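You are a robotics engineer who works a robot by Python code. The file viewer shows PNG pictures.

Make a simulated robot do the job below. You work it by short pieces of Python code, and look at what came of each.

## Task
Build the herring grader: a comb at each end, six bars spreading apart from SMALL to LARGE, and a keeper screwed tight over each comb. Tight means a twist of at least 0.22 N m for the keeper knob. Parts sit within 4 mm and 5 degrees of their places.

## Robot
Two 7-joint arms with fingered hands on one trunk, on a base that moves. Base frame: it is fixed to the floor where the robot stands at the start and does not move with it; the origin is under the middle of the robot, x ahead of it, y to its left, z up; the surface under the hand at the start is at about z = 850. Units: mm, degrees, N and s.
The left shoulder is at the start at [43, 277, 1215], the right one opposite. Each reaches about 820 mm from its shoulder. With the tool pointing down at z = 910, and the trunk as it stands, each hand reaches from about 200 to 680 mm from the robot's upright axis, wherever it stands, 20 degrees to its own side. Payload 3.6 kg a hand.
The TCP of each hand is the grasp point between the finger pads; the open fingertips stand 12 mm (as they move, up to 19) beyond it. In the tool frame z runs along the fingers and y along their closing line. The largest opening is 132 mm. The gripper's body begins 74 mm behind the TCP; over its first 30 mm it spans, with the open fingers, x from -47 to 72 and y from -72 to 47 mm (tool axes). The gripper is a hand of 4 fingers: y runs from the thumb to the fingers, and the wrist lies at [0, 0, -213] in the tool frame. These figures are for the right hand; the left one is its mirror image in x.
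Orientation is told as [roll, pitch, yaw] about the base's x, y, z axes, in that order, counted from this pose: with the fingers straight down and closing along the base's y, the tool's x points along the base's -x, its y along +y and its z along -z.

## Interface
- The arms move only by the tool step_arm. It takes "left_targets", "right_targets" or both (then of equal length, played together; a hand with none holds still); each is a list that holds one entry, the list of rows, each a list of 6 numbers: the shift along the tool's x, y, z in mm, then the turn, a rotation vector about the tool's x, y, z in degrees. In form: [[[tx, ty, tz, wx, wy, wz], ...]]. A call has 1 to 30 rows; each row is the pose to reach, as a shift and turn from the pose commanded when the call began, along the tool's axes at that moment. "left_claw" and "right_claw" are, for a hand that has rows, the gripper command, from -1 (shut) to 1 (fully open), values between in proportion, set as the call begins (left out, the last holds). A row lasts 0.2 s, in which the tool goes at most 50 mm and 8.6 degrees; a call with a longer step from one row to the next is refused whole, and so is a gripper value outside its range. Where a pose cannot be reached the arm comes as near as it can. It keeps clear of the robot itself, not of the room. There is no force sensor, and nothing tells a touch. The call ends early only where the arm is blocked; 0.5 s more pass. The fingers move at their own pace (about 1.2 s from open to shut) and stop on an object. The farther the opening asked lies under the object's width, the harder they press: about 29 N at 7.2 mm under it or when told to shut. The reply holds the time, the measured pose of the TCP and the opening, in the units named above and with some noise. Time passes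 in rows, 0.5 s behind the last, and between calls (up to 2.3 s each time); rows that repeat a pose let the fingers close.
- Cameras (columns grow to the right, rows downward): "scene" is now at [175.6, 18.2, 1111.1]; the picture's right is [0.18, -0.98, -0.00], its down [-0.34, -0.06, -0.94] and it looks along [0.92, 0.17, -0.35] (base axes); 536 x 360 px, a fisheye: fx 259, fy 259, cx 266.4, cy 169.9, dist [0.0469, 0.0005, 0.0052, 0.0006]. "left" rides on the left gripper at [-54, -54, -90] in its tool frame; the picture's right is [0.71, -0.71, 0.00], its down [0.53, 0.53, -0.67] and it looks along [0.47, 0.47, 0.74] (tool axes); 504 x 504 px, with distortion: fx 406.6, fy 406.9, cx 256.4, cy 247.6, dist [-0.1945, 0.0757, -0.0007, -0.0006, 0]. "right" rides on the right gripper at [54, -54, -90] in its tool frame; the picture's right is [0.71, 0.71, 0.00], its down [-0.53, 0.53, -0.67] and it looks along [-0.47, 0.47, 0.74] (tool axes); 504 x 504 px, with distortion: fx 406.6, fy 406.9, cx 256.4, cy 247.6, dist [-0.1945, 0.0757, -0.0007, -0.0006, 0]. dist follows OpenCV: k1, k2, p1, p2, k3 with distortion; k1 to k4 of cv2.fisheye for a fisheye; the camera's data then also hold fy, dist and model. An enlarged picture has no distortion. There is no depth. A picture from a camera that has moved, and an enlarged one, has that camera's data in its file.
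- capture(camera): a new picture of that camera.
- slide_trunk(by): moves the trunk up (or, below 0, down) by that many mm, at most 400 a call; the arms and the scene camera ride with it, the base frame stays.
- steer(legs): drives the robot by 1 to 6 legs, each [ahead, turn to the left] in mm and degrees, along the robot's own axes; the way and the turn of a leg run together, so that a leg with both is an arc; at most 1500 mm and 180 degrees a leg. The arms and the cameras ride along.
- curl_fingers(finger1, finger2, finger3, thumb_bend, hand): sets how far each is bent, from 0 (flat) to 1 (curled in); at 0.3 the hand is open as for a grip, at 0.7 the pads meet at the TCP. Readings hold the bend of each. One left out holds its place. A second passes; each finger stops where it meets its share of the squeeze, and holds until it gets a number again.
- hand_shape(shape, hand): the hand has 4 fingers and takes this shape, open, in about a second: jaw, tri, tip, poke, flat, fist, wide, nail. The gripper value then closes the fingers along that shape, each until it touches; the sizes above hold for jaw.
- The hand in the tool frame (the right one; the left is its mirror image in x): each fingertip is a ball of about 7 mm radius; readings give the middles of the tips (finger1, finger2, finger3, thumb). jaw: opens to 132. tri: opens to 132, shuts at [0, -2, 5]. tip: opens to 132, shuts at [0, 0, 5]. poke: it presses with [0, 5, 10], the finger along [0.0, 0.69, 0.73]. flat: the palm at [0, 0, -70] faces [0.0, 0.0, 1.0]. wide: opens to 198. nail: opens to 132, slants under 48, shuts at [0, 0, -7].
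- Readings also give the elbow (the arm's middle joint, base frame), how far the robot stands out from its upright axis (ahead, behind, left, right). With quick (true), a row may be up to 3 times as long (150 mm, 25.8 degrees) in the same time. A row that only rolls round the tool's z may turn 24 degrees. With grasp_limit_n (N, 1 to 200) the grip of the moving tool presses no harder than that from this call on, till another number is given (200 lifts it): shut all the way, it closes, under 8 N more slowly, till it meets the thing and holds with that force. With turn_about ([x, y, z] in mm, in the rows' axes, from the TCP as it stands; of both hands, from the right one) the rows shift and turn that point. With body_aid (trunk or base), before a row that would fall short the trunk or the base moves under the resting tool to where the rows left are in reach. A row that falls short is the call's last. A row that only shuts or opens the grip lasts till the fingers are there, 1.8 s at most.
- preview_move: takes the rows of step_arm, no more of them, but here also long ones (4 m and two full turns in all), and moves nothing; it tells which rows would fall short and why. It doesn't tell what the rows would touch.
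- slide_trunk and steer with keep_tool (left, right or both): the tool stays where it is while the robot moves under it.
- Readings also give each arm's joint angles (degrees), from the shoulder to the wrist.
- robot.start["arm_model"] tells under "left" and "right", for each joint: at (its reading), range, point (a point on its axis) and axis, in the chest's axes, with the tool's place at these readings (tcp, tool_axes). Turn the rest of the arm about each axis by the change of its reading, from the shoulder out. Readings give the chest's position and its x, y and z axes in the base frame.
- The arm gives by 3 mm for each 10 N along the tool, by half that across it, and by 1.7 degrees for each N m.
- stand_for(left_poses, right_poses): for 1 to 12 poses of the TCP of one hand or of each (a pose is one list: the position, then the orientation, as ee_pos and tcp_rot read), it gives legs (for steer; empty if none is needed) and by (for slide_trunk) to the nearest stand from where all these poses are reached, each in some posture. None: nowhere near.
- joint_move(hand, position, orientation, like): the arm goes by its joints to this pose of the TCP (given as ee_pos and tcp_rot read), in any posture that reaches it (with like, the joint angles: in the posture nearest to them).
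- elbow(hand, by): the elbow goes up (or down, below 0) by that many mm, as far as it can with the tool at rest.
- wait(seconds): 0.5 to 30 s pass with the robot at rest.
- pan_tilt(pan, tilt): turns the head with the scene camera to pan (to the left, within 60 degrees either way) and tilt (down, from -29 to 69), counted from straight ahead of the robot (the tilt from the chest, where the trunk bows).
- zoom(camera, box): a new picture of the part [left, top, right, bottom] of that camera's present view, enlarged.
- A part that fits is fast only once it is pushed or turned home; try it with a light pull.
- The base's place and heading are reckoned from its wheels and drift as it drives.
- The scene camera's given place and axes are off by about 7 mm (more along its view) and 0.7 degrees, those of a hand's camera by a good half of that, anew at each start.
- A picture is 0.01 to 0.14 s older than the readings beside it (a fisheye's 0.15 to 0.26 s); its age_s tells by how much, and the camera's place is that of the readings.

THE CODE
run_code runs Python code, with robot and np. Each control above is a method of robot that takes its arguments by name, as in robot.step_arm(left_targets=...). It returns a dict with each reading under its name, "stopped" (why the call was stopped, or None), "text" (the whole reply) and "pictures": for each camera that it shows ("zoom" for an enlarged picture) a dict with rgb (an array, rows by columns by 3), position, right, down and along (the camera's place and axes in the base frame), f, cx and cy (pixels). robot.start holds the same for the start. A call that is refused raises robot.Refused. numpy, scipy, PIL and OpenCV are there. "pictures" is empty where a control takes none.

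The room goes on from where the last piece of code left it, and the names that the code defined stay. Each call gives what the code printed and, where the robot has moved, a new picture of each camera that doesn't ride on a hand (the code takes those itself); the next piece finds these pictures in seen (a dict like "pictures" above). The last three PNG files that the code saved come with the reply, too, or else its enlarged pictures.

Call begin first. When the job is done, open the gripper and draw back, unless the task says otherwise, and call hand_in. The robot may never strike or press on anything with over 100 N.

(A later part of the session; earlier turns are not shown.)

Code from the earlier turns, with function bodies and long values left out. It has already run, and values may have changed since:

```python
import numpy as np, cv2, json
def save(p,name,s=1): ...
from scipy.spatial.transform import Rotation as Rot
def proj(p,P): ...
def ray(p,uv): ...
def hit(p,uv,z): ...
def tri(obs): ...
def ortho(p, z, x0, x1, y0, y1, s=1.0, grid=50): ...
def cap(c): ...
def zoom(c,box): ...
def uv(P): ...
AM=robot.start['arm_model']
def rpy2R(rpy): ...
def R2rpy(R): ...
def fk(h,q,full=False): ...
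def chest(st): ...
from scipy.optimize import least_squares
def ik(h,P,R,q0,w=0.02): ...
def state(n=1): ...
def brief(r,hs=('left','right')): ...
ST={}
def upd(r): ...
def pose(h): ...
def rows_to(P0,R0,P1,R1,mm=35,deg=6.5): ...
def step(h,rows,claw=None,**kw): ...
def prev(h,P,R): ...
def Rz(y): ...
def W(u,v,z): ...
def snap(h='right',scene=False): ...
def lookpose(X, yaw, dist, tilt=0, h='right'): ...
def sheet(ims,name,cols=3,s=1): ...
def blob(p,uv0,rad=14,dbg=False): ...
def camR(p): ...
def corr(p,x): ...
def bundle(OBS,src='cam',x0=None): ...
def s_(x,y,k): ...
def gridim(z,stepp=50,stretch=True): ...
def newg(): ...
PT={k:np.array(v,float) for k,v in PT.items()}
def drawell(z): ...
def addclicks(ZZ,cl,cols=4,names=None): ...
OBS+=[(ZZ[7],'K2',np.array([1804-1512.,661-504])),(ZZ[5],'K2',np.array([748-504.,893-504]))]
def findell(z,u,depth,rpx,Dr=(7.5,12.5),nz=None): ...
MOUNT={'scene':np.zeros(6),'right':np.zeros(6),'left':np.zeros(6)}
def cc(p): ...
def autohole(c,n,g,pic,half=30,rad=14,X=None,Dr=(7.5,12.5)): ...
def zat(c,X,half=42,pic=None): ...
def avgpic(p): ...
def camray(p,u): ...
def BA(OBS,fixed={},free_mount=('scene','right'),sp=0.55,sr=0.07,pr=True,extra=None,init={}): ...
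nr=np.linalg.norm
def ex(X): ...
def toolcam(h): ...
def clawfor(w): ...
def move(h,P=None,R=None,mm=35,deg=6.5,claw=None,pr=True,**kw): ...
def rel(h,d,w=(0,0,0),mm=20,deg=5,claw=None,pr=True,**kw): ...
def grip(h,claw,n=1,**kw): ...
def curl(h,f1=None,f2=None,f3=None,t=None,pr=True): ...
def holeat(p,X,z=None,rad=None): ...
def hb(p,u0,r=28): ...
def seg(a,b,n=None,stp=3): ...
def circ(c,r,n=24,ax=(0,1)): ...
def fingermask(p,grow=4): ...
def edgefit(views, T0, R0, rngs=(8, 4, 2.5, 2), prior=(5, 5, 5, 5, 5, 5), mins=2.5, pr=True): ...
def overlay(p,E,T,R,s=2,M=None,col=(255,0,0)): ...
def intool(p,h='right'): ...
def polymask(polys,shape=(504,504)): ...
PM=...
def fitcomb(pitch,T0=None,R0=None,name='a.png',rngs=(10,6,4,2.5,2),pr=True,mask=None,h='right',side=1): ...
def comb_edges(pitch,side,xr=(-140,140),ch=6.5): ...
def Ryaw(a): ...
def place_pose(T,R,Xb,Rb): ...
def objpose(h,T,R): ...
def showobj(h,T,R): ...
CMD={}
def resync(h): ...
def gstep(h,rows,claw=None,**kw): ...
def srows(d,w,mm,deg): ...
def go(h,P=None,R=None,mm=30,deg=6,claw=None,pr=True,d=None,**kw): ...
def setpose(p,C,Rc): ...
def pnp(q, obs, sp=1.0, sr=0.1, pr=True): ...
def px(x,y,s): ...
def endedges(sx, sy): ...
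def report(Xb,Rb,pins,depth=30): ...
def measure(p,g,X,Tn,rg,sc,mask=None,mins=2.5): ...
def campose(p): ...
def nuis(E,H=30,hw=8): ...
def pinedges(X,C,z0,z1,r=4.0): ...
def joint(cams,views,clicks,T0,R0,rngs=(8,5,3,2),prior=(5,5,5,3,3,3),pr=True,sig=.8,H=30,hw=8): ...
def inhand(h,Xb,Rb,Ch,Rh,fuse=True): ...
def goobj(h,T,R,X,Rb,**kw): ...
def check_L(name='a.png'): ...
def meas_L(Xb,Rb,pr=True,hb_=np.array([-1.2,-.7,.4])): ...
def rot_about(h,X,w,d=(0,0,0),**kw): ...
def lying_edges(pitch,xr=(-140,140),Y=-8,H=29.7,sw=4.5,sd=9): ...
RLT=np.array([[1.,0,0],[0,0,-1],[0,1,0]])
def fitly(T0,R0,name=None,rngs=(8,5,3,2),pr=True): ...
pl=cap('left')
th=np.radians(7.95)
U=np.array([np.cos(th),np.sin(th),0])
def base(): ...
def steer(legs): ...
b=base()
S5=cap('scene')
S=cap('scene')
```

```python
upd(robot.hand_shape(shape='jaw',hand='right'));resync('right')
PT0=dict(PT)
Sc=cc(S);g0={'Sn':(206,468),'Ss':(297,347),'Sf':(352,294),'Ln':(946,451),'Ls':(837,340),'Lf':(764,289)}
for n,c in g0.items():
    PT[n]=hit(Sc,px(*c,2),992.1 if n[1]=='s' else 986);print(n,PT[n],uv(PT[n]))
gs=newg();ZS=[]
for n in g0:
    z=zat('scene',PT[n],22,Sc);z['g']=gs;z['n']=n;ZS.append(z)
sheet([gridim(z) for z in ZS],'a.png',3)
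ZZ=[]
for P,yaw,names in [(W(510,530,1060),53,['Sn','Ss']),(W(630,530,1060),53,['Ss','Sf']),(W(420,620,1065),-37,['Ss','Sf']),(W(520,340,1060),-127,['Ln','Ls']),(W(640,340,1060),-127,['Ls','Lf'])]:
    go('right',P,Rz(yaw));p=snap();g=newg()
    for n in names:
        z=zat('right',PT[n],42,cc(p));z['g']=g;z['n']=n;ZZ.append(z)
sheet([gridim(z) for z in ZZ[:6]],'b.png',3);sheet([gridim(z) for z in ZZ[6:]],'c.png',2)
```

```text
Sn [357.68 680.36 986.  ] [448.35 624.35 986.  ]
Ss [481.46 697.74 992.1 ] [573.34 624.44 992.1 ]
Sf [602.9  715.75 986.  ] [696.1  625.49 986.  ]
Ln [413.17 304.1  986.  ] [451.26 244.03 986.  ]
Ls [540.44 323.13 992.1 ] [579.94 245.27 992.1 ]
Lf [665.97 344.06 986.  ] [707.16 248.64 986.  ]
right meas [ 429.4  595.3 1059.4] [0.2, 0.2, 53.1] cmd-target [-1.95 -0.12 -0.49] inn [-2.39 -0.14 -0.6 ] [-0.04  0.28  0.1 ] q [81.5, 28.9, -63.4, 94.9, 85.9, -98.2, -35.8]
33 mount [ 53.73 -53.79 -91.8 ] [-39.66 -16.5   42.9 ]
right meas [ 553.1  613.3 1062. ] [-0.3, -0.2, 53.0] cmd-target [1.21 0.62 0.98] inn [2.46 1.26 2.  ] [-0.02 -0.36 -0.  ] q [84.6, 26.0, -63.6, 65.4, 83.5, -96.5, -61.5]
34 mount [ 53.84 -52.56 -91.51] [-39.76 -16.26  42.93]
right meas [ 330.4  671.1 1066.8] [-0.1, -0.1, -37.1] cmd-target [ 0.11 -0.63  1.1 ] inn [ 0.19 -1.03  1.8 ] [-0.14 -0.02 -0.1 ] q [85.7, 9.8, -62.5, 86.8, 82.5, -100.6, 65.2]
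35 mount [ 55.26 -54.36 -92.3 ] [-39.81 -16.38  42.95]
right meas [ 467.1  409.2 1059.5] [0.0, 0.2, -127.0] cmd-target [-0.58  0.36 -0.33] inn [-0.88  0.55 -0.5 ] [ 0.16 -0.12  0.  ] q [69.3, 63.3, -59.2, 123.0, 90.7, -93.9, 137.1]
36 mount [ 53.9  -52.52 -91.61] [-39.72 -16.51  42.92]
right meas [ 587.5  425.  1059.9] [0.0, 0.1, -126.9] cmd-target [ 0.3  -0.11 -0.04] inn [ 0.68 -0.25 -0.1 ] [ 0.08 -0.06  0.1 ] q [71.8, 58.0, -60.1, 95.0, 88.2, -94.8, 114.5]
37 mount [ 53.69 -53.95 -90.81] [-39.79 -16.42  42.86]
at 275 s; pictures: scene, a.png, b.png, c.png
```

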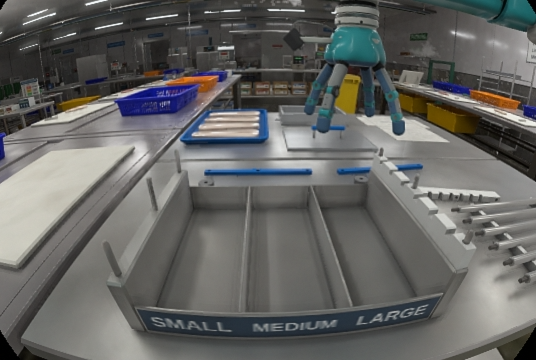

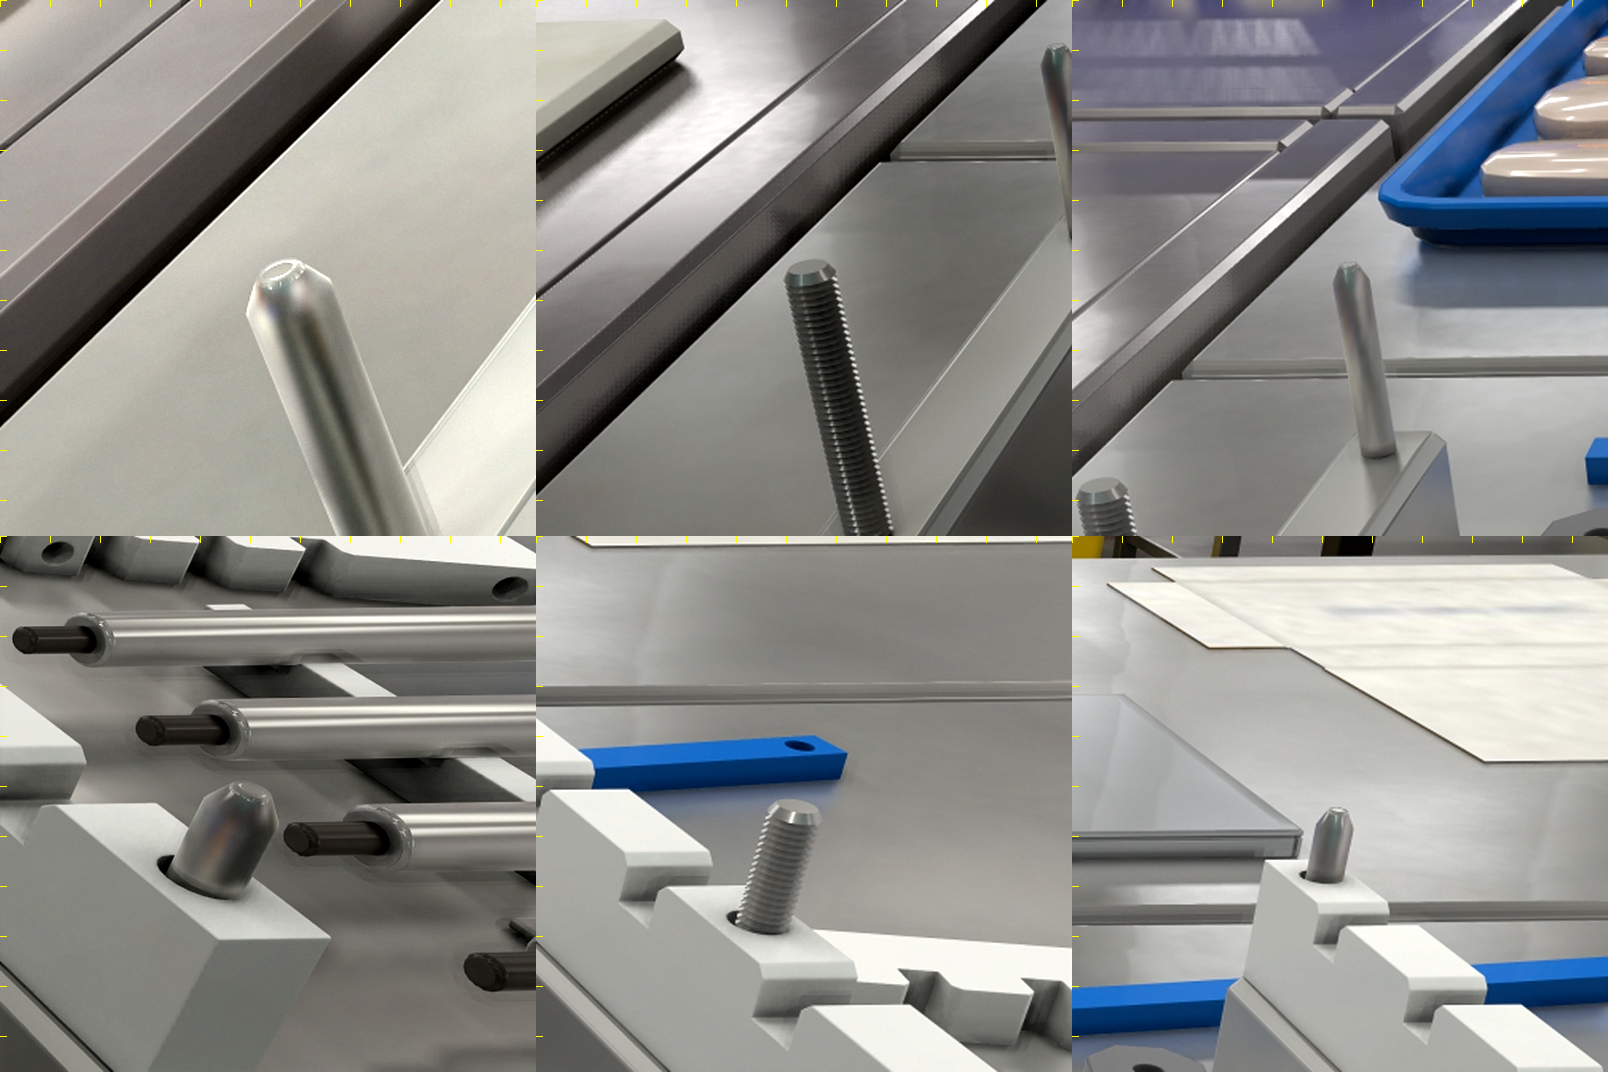

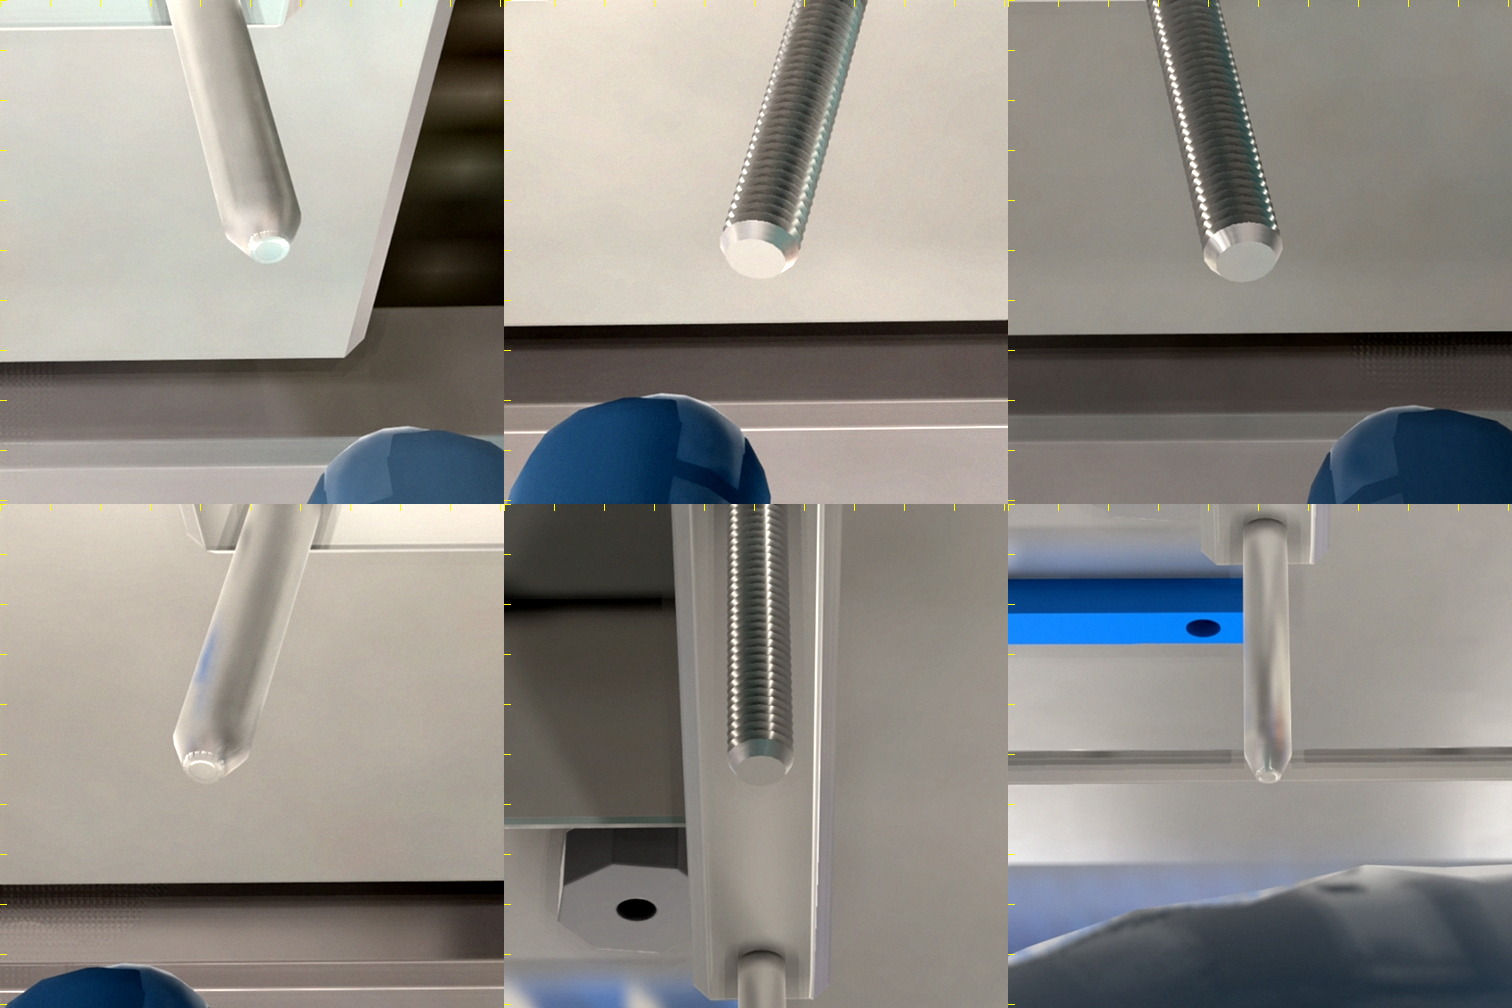

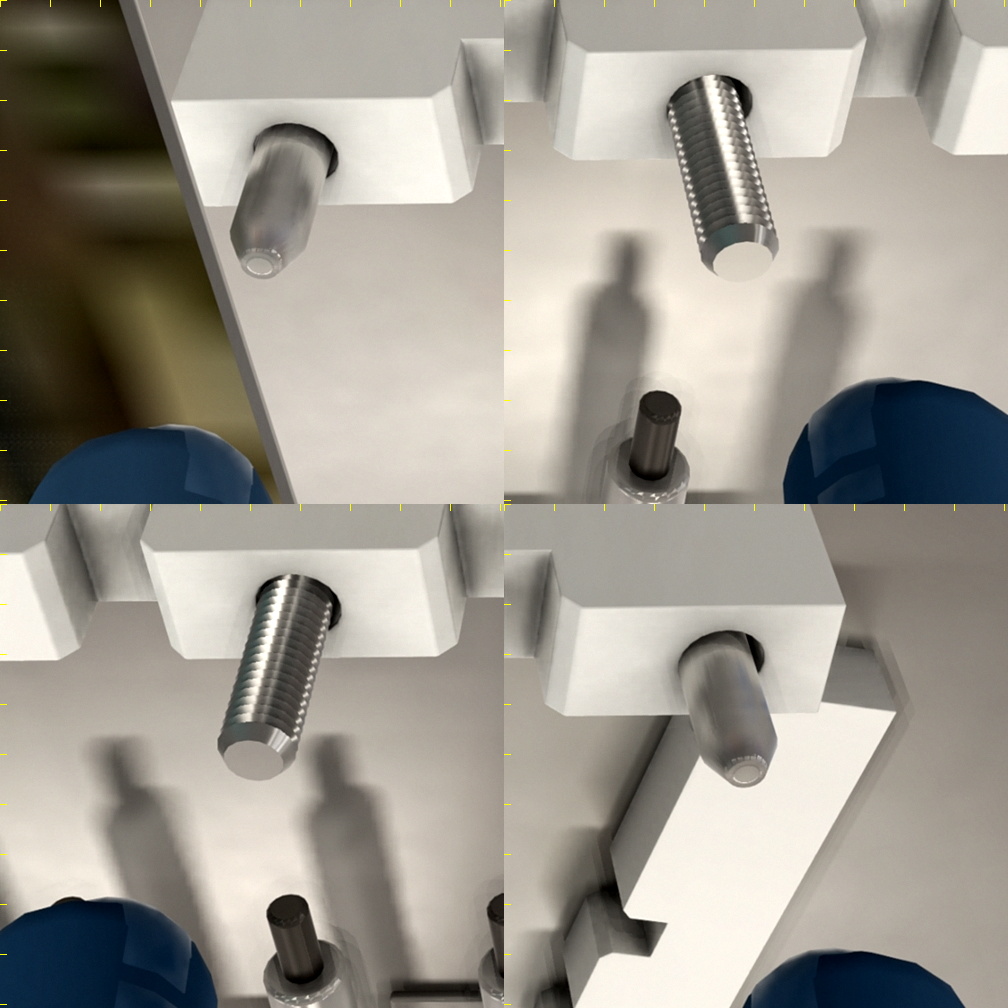

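```python
OBS0=[(p_,'o'+n,u) for p_,n,u in OBS];OBS=[]
addclicks(ZS,[(279,271),(808,266),(1348,264.5),(252,791),(797,806),(1338,810)],3)
addclicks(ZZ[:6],[(270,250),(759,259),(1244,261),(203,769),(760,770),(1268,777)],3)
addclicks(ZZ[6:],[(259,265),(743,261),(253,760),(746,774)],2)
def ex(X):
    r=[(nr(X[a_]-X[b_])-128)/.05 for a_,b_ in [('oN0','oN1'),('oN2','oN1'),('oW2','oW1')]]
    for s in ('L','S','oL'):
        r+=[(nr((X[s+k]-X[s+'s'])[:2])-128)/.05 for k in 'nf']+list(((X[s+'n']+X[s+'f'])/2-X[s+'s'])[:2]/.05)+[(X[s+'n'][2]-X[s+'f'][2])/.1,(X[s+'s'][2]-X['oLs'][2])/.3,(X[s+'s'][2]-X[s+'n'][2]-6)/.2]
    r+=[(X['oN1'][2]-879.7)/1.5,((X['Ss']-X['Ls'])@(X['Lf']-X['Ln']))/256/.1]+list((X['Sf']-X['Sn']-X['Lf']+X['Ln'])[:2]/.05)
    return r
B=BA(OBS0+OBS,extra=ex);MOUNT.update(B['M'])
for n in g0: PT[n]=B['X'][n]
print(nr(PT['Ss']-PT['Ls']));angL=np.degrees(np.arctan2(*(PT['Lf']-PT['Ln'])[[1,0]]));print(angL,toolcam('right')[0]);print(B['N'][gs])
```

```text
scene [-3.82  3.46 17.85  0.4  -0.    0.28] sd [0.82 1.13 0.77 0.07 0.11 0.08]
right [ 1.16  0.67 -1.6   0.33  0.19  0.18] sd [0.4  0.78 0.83 0.07 0.09 0.07]
obs rms 0.26107124700463874 noise rms [0.32 0.17 0.36 0.01 0.03 0.02] bad []
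Lf [666.18 341.97 986.61] [707.08 246.55 986.61] sd [0.41 0.45 1.11]
Ln [413.1  303.42 986.61] [451.1  243.37 986.61] sd [0.45 0.43 1.11]
Ls [539.65 322.7  992.59] [579.09 244.96 992.59] sd [0.43 0.4  1.11]
Sf [608.95 717.73 986.46] [702.37 626.6  986.46] sd [0.44 0.42 1.11]
Sn [355.87 679.17 986.48] [446.38 623.43 986.48] sd [0.4  0.39 1.11]
Ss [482.41 698.44 992.53] [574.37 625.01 992.53] sd [0.42 0.35 1.11]
oK0 [891.39 112.31 860.14] [898.35 -12.05 860.14] sd [0.43 0.45 1.11]
oK2 [828.27 360.87 860.24] [870.22 242.84 860.24] sd [5.49 1.16 3.55]
oLf [656.75 324.27 986.41] [695.29 230.32 986.41] sd [0.34 0.4  1.1 ]
oLn [403.14 289.39 986.44] [439.29 230.85 986.44] sd [0.33 0.36 1.1 ]
oLs [529.94 306.84 992.49] [567.29 230.6  992.49] sd [0.34 0.32 1.09]
oN0 [729.13 -42.26 880.1 ] [ 716.28 -142.7   880.1 ] sd [0.33 0.29 1.07]
oN1 [734.63  85.62 880.11] [739.41 -16.8  880.11] sd [0.34 0.29 1.05]
oN2 [740.26 213.5  880.16] [762.67 109.06 880.16] sd [0.52 0.3  1.09]
oW1 [866.48 -93.55 880.24] [ 845.21 -212.49  880.24] sd [0.4  0.37 1.11]
oW2 [831.5   29.58 880.11] [827.6  -85.71 880.11] sd [0.33 0.34 1.07]
380.078180683124
8.6610735067466 [ 56.02 -53.79 -93.23]
[ 0.22  0.01  0.15  0.   -0.01 -0.01]
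at 275 s; pictures: none, as the robot has not moved
```

```python
th=np.radians(angL);U=np.array([np.cos(th),np.sin(th),0]);V=np.array([-np.sin(th),np.cos(th),0]);Zv=np.array([0,0,1.])
Sc=cc(S)
for c in [(500,366),(622,366),(481,613),(707,601)]:
    d=ray(Sc,px(*c,2));o=Sc['position'];uu=uv(PT['Ls'])[0]+(135 if c[1]<400 else -135);print(uv(o+d*(uu-o@U)/(d@U)))
print(uv(PT['Ls']),uv(PT['Ss']))
def o2n(P): return PT['Ls']+Ryaw(angL-7.83)@(np.array(P)-B['X']['oLs'])
XN=o2n([702,86,858]);RbN=Rz(-92.9+.83)@RLT;Xg=XN+RbN@[-30,0,-14.85];print(XN,Xg)
RbS=Ryaw(angL);Tn=np.array([30,-14,6.7])
def ikb(h,P,R,q0=None):
    c,Rc=chest(ST);q,e=ik(h,Rc.T@(np.array(P)-c),Rc.T@R,np.array(ST[h+'_joint angles']) if q0 is None else q0);pts=fk(h,q,True)[2]
    print('ik',q,'err %.1f'%e,'elbow',uv(c+Rc@pts[3]),'wrist',uv(c+Rc@pts[5]));return q
qg=ikb('right',[Xg[0],Xg[1],864],Rz(-92),np.array([42,83,-69,94,86,-60,82.]))
P,Rt=place_pose(Tn,RLT,PT['Ss']+[0,0,5],RbS);print(P,Rt);qp=ikb('right',P,Rt,np.array([70,40,-60,80,60,-20,90.]))
prev('right',[Xg[0],Xg[1],864],Rz(-92))
```

```text
[717.09 486.69 906.65]
[717.09 369.94 904.96]
[447.09 486.86 901.19]
[447.09 366.31 902.06]
[582.09 237.75 992.59] [582.09 617.83 992.53]
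[714.89 104.37 858.1 ] [728.64  73.86 858.1 ]
ik [ 47.6   64.69 -63.33  38.21  95.68 -69.28   8.58] err 0.0 elbow [ 462.13    2.13 1176.06] wrist [ 731.3   -36.7  1076.98]
[453.76 687.3  983.53] [[ 0.99  0.   -0.15]
 [ 0.15  0.    0.99]
 [ 0.   -1.    0.  ]]
ik [ 26.39  17.63 -35.14  83.92 112.61 -33.41  97.99] err 0.0 elbow [381.96 164.06 986.89] wrist [552.08 398.22 983.57]
every row is in reach
right fingertips at the last pose, as now bent (base frame): [[730.0, 146.0, 858.0], [799.0, 71.0, 857.0], [724.0, 1.0, 858.0], [654.0, 76.0, 858.0]]
at 275 s; pictures: scene
```

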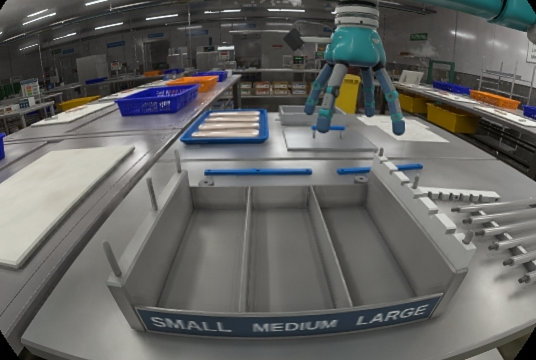

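```python
upd(robot.hand_shape(shape='tip',hand='right'))
go('right',[680,100,1060],Rz(-92),claw=clawfor(48),pr=False)
go('right',[Xg[0],Xg[1],925],Rz(-92))
p=snap();q=cc(avgpic(p));E=lying_edges(30)
XN,RbN,M=edgefit([(q,E,fingermask(p)|PM,1)],XN,RbN,rngs=(14,10,6,4,2.5,2),prior=(5,.2,5,.3,3,.3))
aN=np.degrees(np.arctan2(RbN[1,0],RbN[0,0]));print(XN,aN)
save(overlay(q,E,XN,RbN,2,M[0]),'a.png')
upd(robot.pan_tilt(pan=-50,tilt=25))
```

```text
right meas [727.5  72.8 924.7] [0.2, 0.0, -92.2] cmd-target [-0.48 -0.45 -0.13] inn [-1.14 -1.06 -0.3 ] [-0.01 -0.2  -0.2 ] q [49.5, 73.9, -60.7, 50.9, 94.7, -75.2, 14.7]
38 mount [ 54.1  -55.4  -91.29] [-39.75 -16.54  42.9 ]
edgefit n [102] inl 0.83 med 0.06 dx [ 1.39  0.02  2.   -0.08  0.25 -0.26] sd [0.06 0.15 0.06 0.2  0.11 0.24]
[712.94 105.83 858.08] 87.68372839243013
at 282 s; pictures: scene, a.png
```

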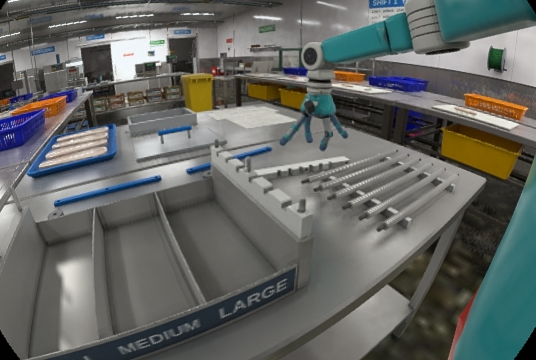

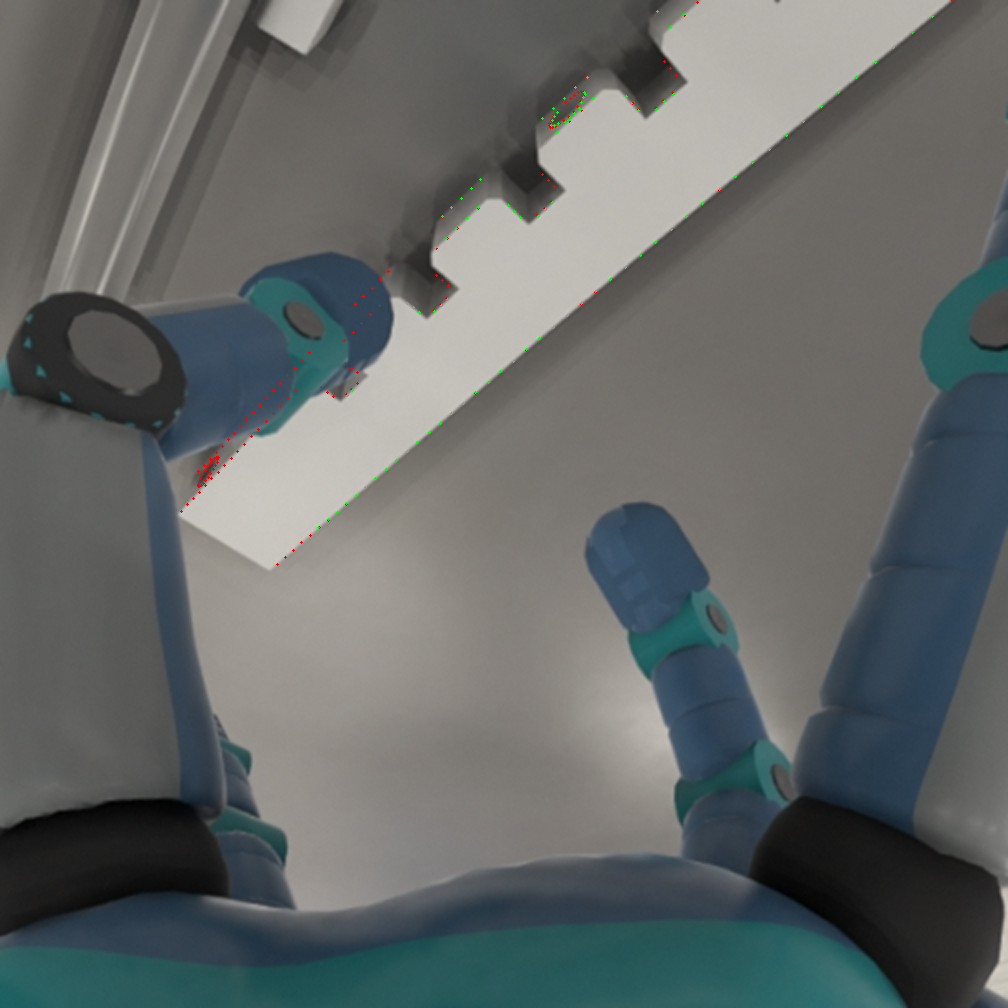

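```python
Xg=XN+RbN@[-30,0,-14.85];Rg=Rz(aN-180)
go('right',[Xg[0],Xg[1],882],Rg,mm=12)
go('right',[Xg[0],Xg[1],864],Rg,mm=5)
P,Rt=pose('right');T,R=fitly(Rt.T@(XN-P),Rt.T@RbN)
grip('right',-1,grasp_limit_n=16)
T,R=fitly(T,R)
go('right',d=[0,0,10],mm=3);T,R=fitly(T,R);upd(robot.wait(seconds=3));T1,R1=fitly(T,R,'a.png')
if nr(T1-T)<.5 and T[2]<7.6:
    go('right',d=[0,0,40],mm=8);T,R=fitly(T,R,'a.png')
```

```text
right meas [727.2  75.9 882.5] [0.1, -0.1, -92.1] cmd-target [0.19 0.2  0.15] inn [0.63 0.64 0.5 ] [-0.1  -0.1   0.22] q [46.9, 69.1, -60.6, 46.1, 93.7, -71.4, 12.9]
right meas [727.5  74.7 863.4] [0.1, -0.2, -92.1] cmd-target [ 0.22 -0.13 -0.14] inn [ 0.93 -0.56 -0.6 ] [-0.2  -0.09  0.22] q [46.3, 66.6, -60.5, 42.4, 93.4, -70.1, 11.2]
comb in tool [ 30.58 -14.15   6.15] [-0.24  0.21  0.34] 104 tips [[94.7, -0.4, -8.1], [0.6, 30.2, 5.1], [-94.1, 0.0, -7.1], [-0.2, -29.8, 4.5]] 47.5
grip [727.6  74.7 863.2] [0.2, -0.2, -92.1] w 26.7 [[93.0, 0.4, -7.7], [-0.2, 19.9, 5.4], [-93.1, 0.4, -6.0], [0.1, -17.7, 5.6]]
comb in tool [ 30.68 -14.05   5.82] [-0.24  0.34  0.15] 98 tips [[93.0, 0.4, -7.7], [-0.2, 19.9, 5.4], [-93.1, 0.4, -6.0], [0.1, -17.7, 5.6]] 26.7
right meas [728.5  73.2 874.2] [0.2, -0.1, -92.1] cmd-target [ 0.34 -0.38  0.07] inn [ 1.71 -1.92  0.34] [-0.07 -0.18  0.17] q [46.7, 67.7, -60.2, 43.7, 93.3, -71.1, 11.6]
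comb in tool [ 30.92 -14.2    5.94] [-0.19  1.01  0.15] 104 tips [[93.0, 0.4, -7.7], [-0.2, 19.9, 5.4], [-91.3, -0.4, -4.8], [0.1, -17.7, 5.6]] 26.7
comb in tool [ 30.92 -14.17   6.01] [-0.27  1.06  0.13] 105 tips [[93.0, 0.4, -7.7], [-0.2, 19.9, 5.4], [-91.3, -0.4, -4.8], [0.1, -17.7, 5.6]] 26.7
right meas [728.9  76.4 915.2] [0.2, -0.1, -92.1] cmd-target [0.31 0.3  0.23] inn [1.77 1.66 1.28] [-0.06 -0.15  0.14] q [48.5, 72.1, -60.3, 49.5, 93.8, -74.0, 14.5]
comb in tool [ 31.02 -14.26   5.82] [-0.03  1.09  0.13] 100 tips [[93.0, 0.4, -7.7], [-0.2, 19.9, 5.4], [-91.3, -0.4, -4.8], [0.1, -17.7, 5.6]] 26.7
at 294 s; pictures: scene, a.png
```

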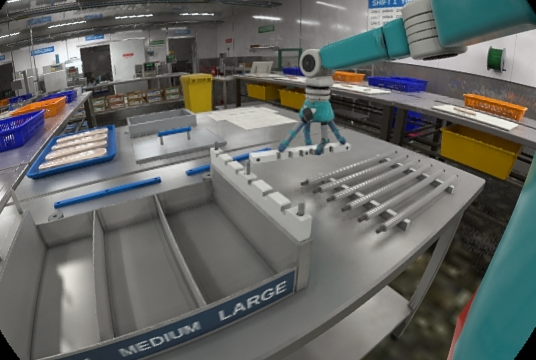

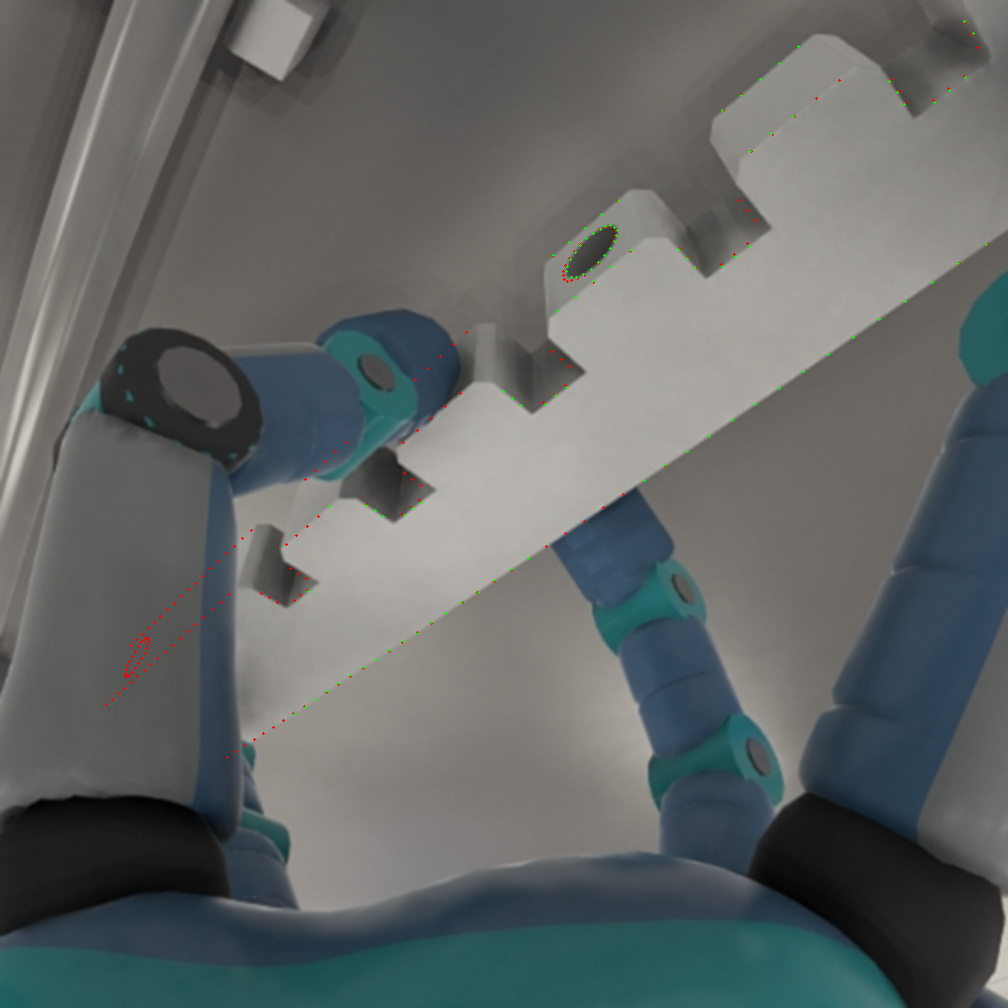

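```python
def Ryr(yaw,roll): return Rz(yaw)@Rot.from_euler('x',roll,degrees=True).as_matrix()
go('right',W(700,0,1060),Rz(-92),mm=15);T,R=fitly(T,R)
WP=[(W(600,330,1070),Ryr(-120,15)),(W(570,450,1080),Ryr(-145,45)),(W(555,560,1080),Ryr(-165,75)),(W(552,611,1070),Ryr(angL-180,90))]
def prevwp(h,WP):
    P0,R0=CMD[h]['P'],CMD[h]['R'];rows=[[float(x) for x in np.r_[R0.T@(P-P0),np.degrees(Rot.from_matrix(R0.T@R).as_rotvec())]] for P,R in WP]
    print(robot.preview_move(**{h+'_targets':[rows]})['text'])
prevwp('right',WP)
upd(robot.pan_tilt(pan=-19,tilt=20))
go('right',*WP[0],mm=20,deg=4);T,R=fitly(T,R);print(uv(ST['right_elbow']))
```

```text
right meas [ 691.2  104.7 1061.3] [-0.1, 0.4, -92.2] cmd-target [-0.19 -0.16  0.3 ] inn [-0.82 -0.71  1.3 ] [ 0.4   0.09 -0.2 ] q [54.3, 87.9, -54.1, 73.9, 96.4, -88.1, 28.3]
comb in tool [ 31.02 -14.24   6.  ] [-0.23  1.12  0.1 ] 102 tips [[93.0, 0.4, -7.7], [-0.2, 19.9, 5.4], [-91.3, -0.4, -4.8], [0.1, -17.7, 5.6]] 26.7
every row is in reach
right fingertips at the last pose, as now bent (base frame): [[548.0, 695.0, 1071.0], [453.0, 692.0, 1051.0], [365.0, 669.0, 1071.0], [453.0, 692.0, 1089.0]]
right meas [ 542.   417.  1070.1] [-15.0, 0.1, -119.6] cmd-target [-0.71  0.2   0.05] inn [-1.46  0.41  0.1 ] [ 0.09 -0.05  0.4 ] q [69.7, 63.8, -58.1, 98.5, 104.2, -91.1, 106.0]
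comb in tool [ 31.22 -13.99   5.95] [1.46 1.63 0.04] 101 tips [[93.0, 0.4, -7.7], [-0.2, 19.9, 5.4], [-88.4, 1.0, -3.5], [0.1, -17.7, 5.6]] 26.2
[ 501.92   41.79 1247.5 ]
at 303 s; pictures: scene
```

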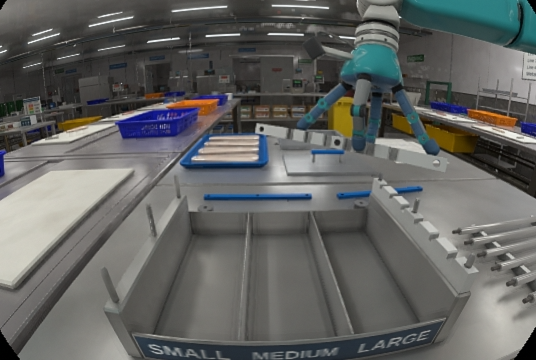

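```python
for wp in WP[1:]:
    T0_=T.copy();r=go('right',*wp,mm=15,deg=3);T,R=fitly(T,R,'a.png');print('elbow',uv(ST['right_elbow']))
    if r['stopped'] or nr(T-T0_)>2 or ST['right_elbow'][2]<1100: break
showobj('right',T,R)
```

```text
right meas [ 497.9  532.1 1081. ] [-44.8, -0.1, -145.1] cmd-target [0.91 0.58 0.42] inn [2.17 1.4  1.  ] [-0.22 -0.03 -0.1 ] q [60.7, 56.3, -50.6, 97.8, 114.9, -68.6, 127.5]
comb in tool [ 31.41 -14.01   6.15] [0.61 1.37 0.27] 98 tips [[93.0, 0.4, -7.7], [-0.2, 19.9, 5.4], [-88.4, 1.0, -3.5], [0.0, -16.3, 5.0]] 26.2
elbow [ 501.49   58.25 1199.2 ]
right meas [ 465.2  637.3 1080.2] [-75.0, 0.2, -165.1] cmd-target [0.33 0.04 0.08] inn [0.86 0.11 0.2 ] [ 0.05 -0.19 -0.1 ] q [47.2, 45.1, -49.1, 104.0, 106.7, -30.2, 136.6]
comb in tool [ 31.68 -13.95   6.43] [0.36 0.93 0.63] 93 tips [[93.0, 0.4, -7.7], [-0.2, 19.9, 5.4], [-88.5, 0.3, -3.0], [-0.4, -18.1, 5.9]] 25.9
elbow [ 479.77   84.31 1110.3 ]
right meas [ 454.1  687.6 1070.7] [-89.9, -0.1, -171.3] cmd-target [0.12 0.13 0.21] inn [0.4  0.44 0.7 ] [-0.11  0.08  0.04] q [38.0, 30.2, -44.4, 98.0, 107.4, -20.6, 122.9]
comb in tool [ 32.1  -13.94   6.43] [0.38 1.6  0.29] 93 tips [[93.0, 0.4, -7.7], [-0.2, 19.9, 5.4], [-88.5, 0.3, -3.0], [-0.3, -17.6, 5.3]] 25.9
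elbow [ 445.34  133.86 1036.7 ]
object at [ 484.88  698.84 1084.57] rpy [0.27 0.39 7.1 ]
at 311 s; pictures: scene, a.png
```

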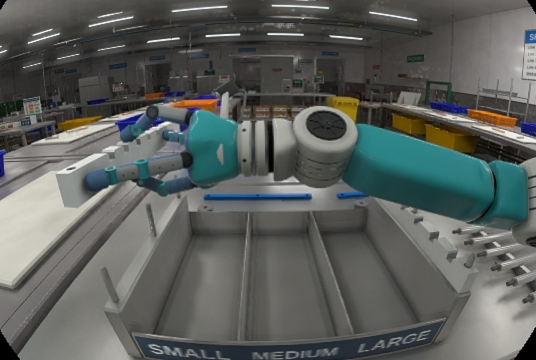

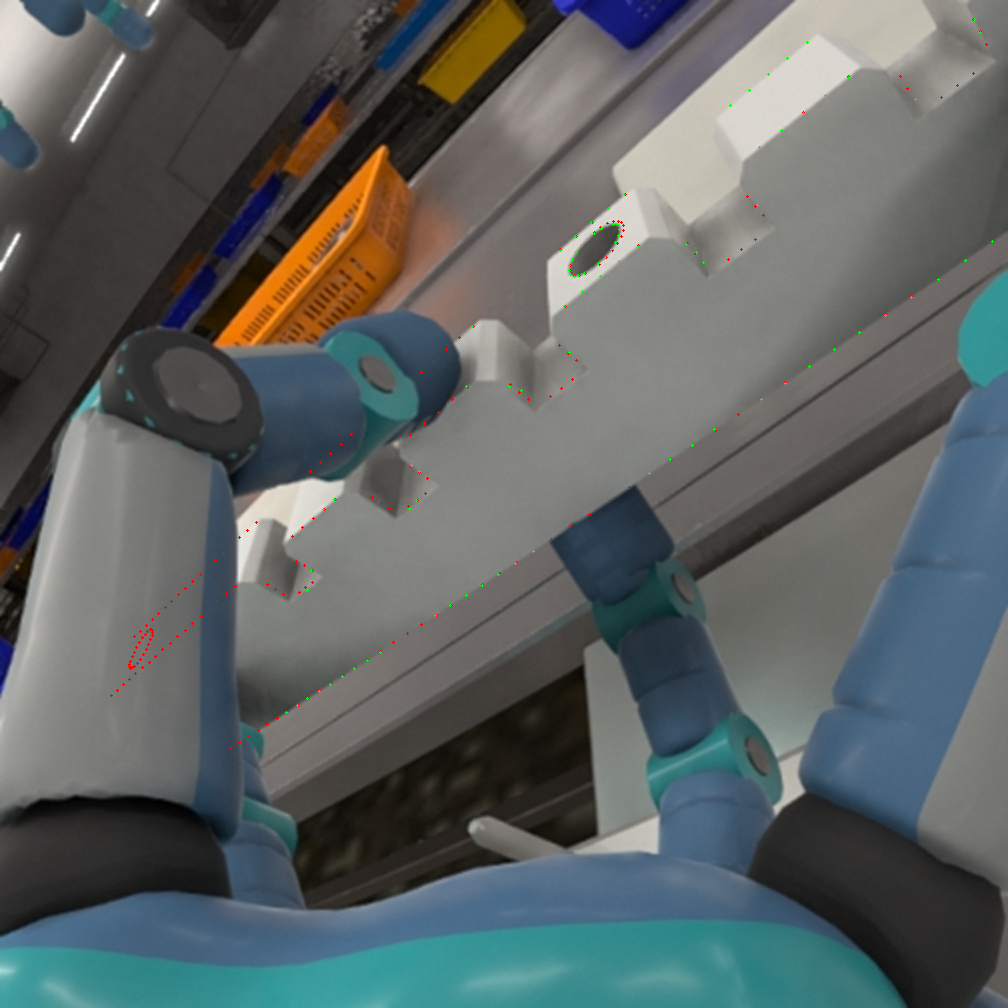

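```python
r=upd(robot.elbow(hand='right',by=170));brief(r,['right']);print(r['text'].split('\n')[-1],uv(ST['right_elbow']))
T,R=fitly(T,R,'a.png');showobj('right',T,R)
```

```text
t 312.4 stop None | right pos [454.0, 687.3, 1070.4] rot [-89.7, -0.3, -171.3] w 25.9 q [48.6, 38.6, -60.5, 98.6, 155.8, -8.9, 84.7] el [459.4, 190.7, 1092.1] | base [32.2, 448.4, 26.6] chest [29.9, 446.3, 1238.4]
head pan, tilt: [-19.1, 19.9] [ 482.88  119.34 1092.1 ]
comb in tool [ 32.08 -14.03   6.41] [0.5  1.63 0.32] 89 tips [[93.0, 0.4, -7.7], [-0.2, 19.9, 5.4], [-88.5, 0.3, -3.0], [-0.3, -17.6, 5.3]] 25.9
object at [ 484.8   698.57 1084.23] rpy [0.19 0.62 7.06]
at 312 s; pictures: scene, a.png
```

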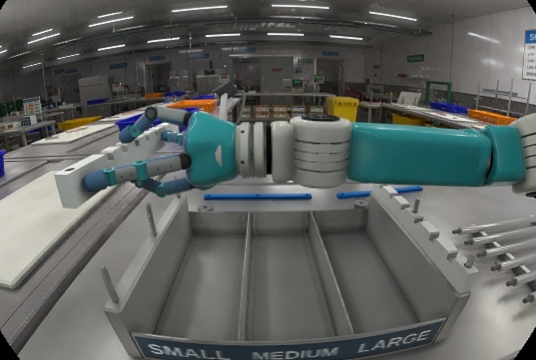

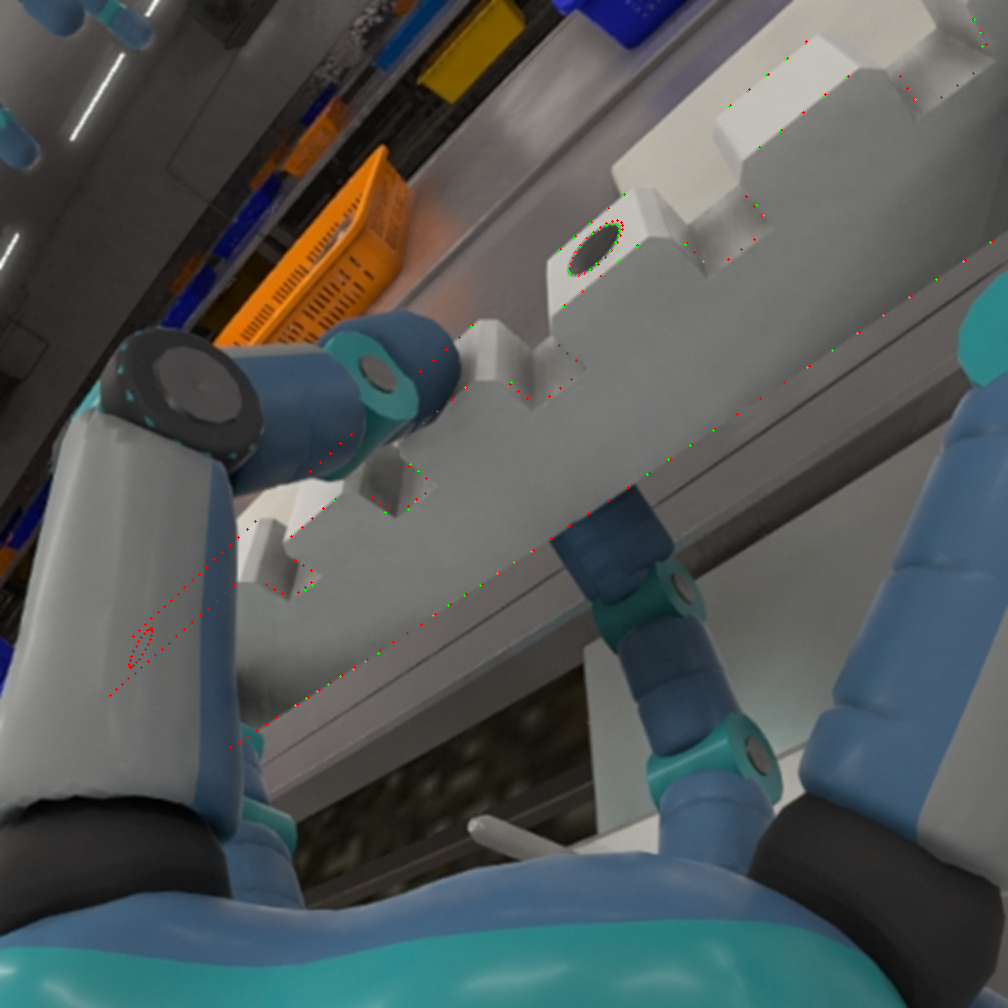

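```python
def armclear(h,q,c,Rc):
    pts=fk(h,q,True)[2];e=uv(c+Rc@pts[3]);w=uv(c+Rc@pts[5]);t=np.linspace(0,1,40)[:,None];A=e+(w-e)*t
    Lw=np.array([[u,237.7,z] for u,z in [(454,987),(582,993),(710,987)]+[(u,970) for u in range(442,722,10)]])
    return np.min(nr(A[:,None]-Lw[None],axis=2)),e
c,Rc=chest(ST)
for dz in (0,60,110,150):
  for zt in (1070,983):
    P=W(552,611,zt);Rt=Ryr(angL-180,90);out=[]
    for j5 in (70,90,110,130,150,160):
        lo,hi=np.array(AM['right']['range']).T
        def f(x):
            q=np.r_[x[:4],j5,x[4:]];p_,r_=fk('right',q);return np.r_[p_-Rc.T@(P-c-[0,0,dz]),Rot.from_matrix(r_@(Rc.T@Rt).T).as_rotvec()*300]
        s=least_squares(f,[40,35,-50,90,-25,110]);q=np.r_[s.x[:4],j5,s.x[4:]];d,e=armclear('right',q,c+[0,0,dz],Rc)
        out.append('j5 %d: el %d clr %d j6 %d%s'%(j5,e[2],d,q[5],'' if s.cost<1 else '!'))
    print(dz,zt,' | '.join(out))
print(ST['trunk travel left (down, up)'])
```

```text
0 1070 j5 70: el 961 clr 93 j6 -65 | j5 90: el 988 clr 28 j6 -37 | j5 110: el 1039 clr 71 j6 -19 | j5 130: el 1068 clr 94 j6 -12 | j5 150: el 1085 clr 107 j6 -9 | j5 160: el 1092 clr 111 j6 -9
0 983 j5 70: el 960 clr 110 j6 -70 | j5 90: el 954 clr 52 j6 -50 | j5 110: el 978 clr 11 j6 -33 | j5 130: el 1005 clr 14 j6 -24 | j5 150: el 1027 clr 35 j6 -20 | j5 160: el 1036 clr 43 j6 -18
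60 1070 j5 70: el 1019 clr 123 j6 -69 | j5 90: el 1020 clr 69 j6 -46 | j5 110: el 1052 clr 71 j6 -29 | j5 130: el 1082 clr 93 j6 -20 | j5 150: el 1103 clr 109 j6 -16 | j5 160: el 1112 clr 115 j6 -15
60 983 j5 70: el 1024 clr 121 j6 -73 | j5 90: el 1011 clr 80 j6 -57 | j5 110: el 1021 clr 48 j6 -43 | j5 130: el 1039 clr 36 j6 -34 | j5 150: el 1059 clr 46 j6 -28 | j5 160: el 1069 clr 53 j6 -27
110 1070 j5 70: el 1071 clr 144 j6 -71 | j5 90: el 1061 clr 104 j6 -52 | j5 110: el 1079 clr 93 j6 -37 | j5 130: el 1104 clr 104 j6 -28 | j5 150: el 1125 clr 118 j6 -23 | j5 160: el 1135 clr 125 j6 -21
110 983 j5 70: el 1080 clr 128 j6 -74 | j5 90: el 1067 clr 101 j6 -61 | j5 110: el 1068 clr 79 j6 -50 | j5 130: el 1080 clr 69 j6 -42 | j5 150: el 1095 clr 71 j6 -37 | j5 160: el 1104 clr 75 j6 -35
150 1070 j5 70: el 1114 clr 159 j6 -73 | j5 90: el 1101 clr 130 j6 -57 | j5 110: el 1110 clr 116 j6 -43 | j5 130: el 1129 clr 120 j6 -34 | j5 150: el 1148 clr 131 j6 -29 | j5 160: el 1158 clr 136 j6 -27
150 983 j5 70: el 1128 clr 135 j6 -74 | j5 90: el 1118 clr 119 j6 -65 | j5 110: el 1116 clr 106 j6 -57 | j5 130: el 1122 clr 99 j6 -50 | j5 150: el 1132 clr 99 j6 -46 | j5 160: el 1138 clr 101 j6 -44
[-517.0, 159.0]
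at 312 s; pictures: none, as the robot has not moved
```

```python
r=upd(robot.slide_trunk(by=145,keep_tool='right'));brief(r,['right']);resync('right')
T,R=fitly(T,R)
upd(robot.pan_tilt(pan=5,tilt=40))
goobj('right',T,R,PT['Ss']+[0,0,29.7+18],RbS,mm=8,deg=1);T,R=fitly(T,R,'a.png');showobj('right',T,R)
c,Rc=chest(ST);print(armclear('right',np.array(ST['right_joint angles']),c,Rc))
S=cap('scene');S['cam']='scene';z=zat('scene',PT['Ss']+[-30,0,10],85,cc(S));save(z,'b.png',1.8)
```

```text
t 315.1 stop None | right pos [452.2, 687.7, 1070.1] rot [-89.7, -0.3, -171.3] w 26.3 q [33.3, 23.4, -53.5, 74.2, 154.0, -27.6, 64.9] el [388.3, 219.0, 1153.3] | base [32.2, 448.4, 26.6] chest [29.1, 445.5, 1384.5]
comb in tool [ 31.88 -13.88   6.82] [0.23 1.5  0.36] 80 tips [[93.0, 0.4, -7.7], [-0.2, 19.9, 5.4], [-88.5, 0.3, -3.0], [-0.3, -17.6, 5.3]] 26.3
right meas [ 453.4  686.2 1025.7] [-90.3, 0.6, -170.3] cmd-target [ 0.55  0.07 -0.24] inn [ 1.07  0.14 -0.48] [ 0.57 -0.15 -0.46] q [28.3, 14.1, -42.0, 61.4, 139.5, -40.1, 65.2]
comb in tool [ 31.97 -14.73   5.15] [-0.29  0.74  0.72] 97 tips [[93.0, 0.4, -7.7], [-0.2, 19.9, 5.4], [-88.5, 0.3, -3.0], [0.1, -17.4, 5.7]] 26.1
object at [ 483.9   696.56 1040.79] rpy [0.01 0.12 8.97]
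(np.float64(104.98444872444414), array([ 382.19,  187.88, 1126.67]))
at 318 s; pictures: scene, a.png, b.png
```

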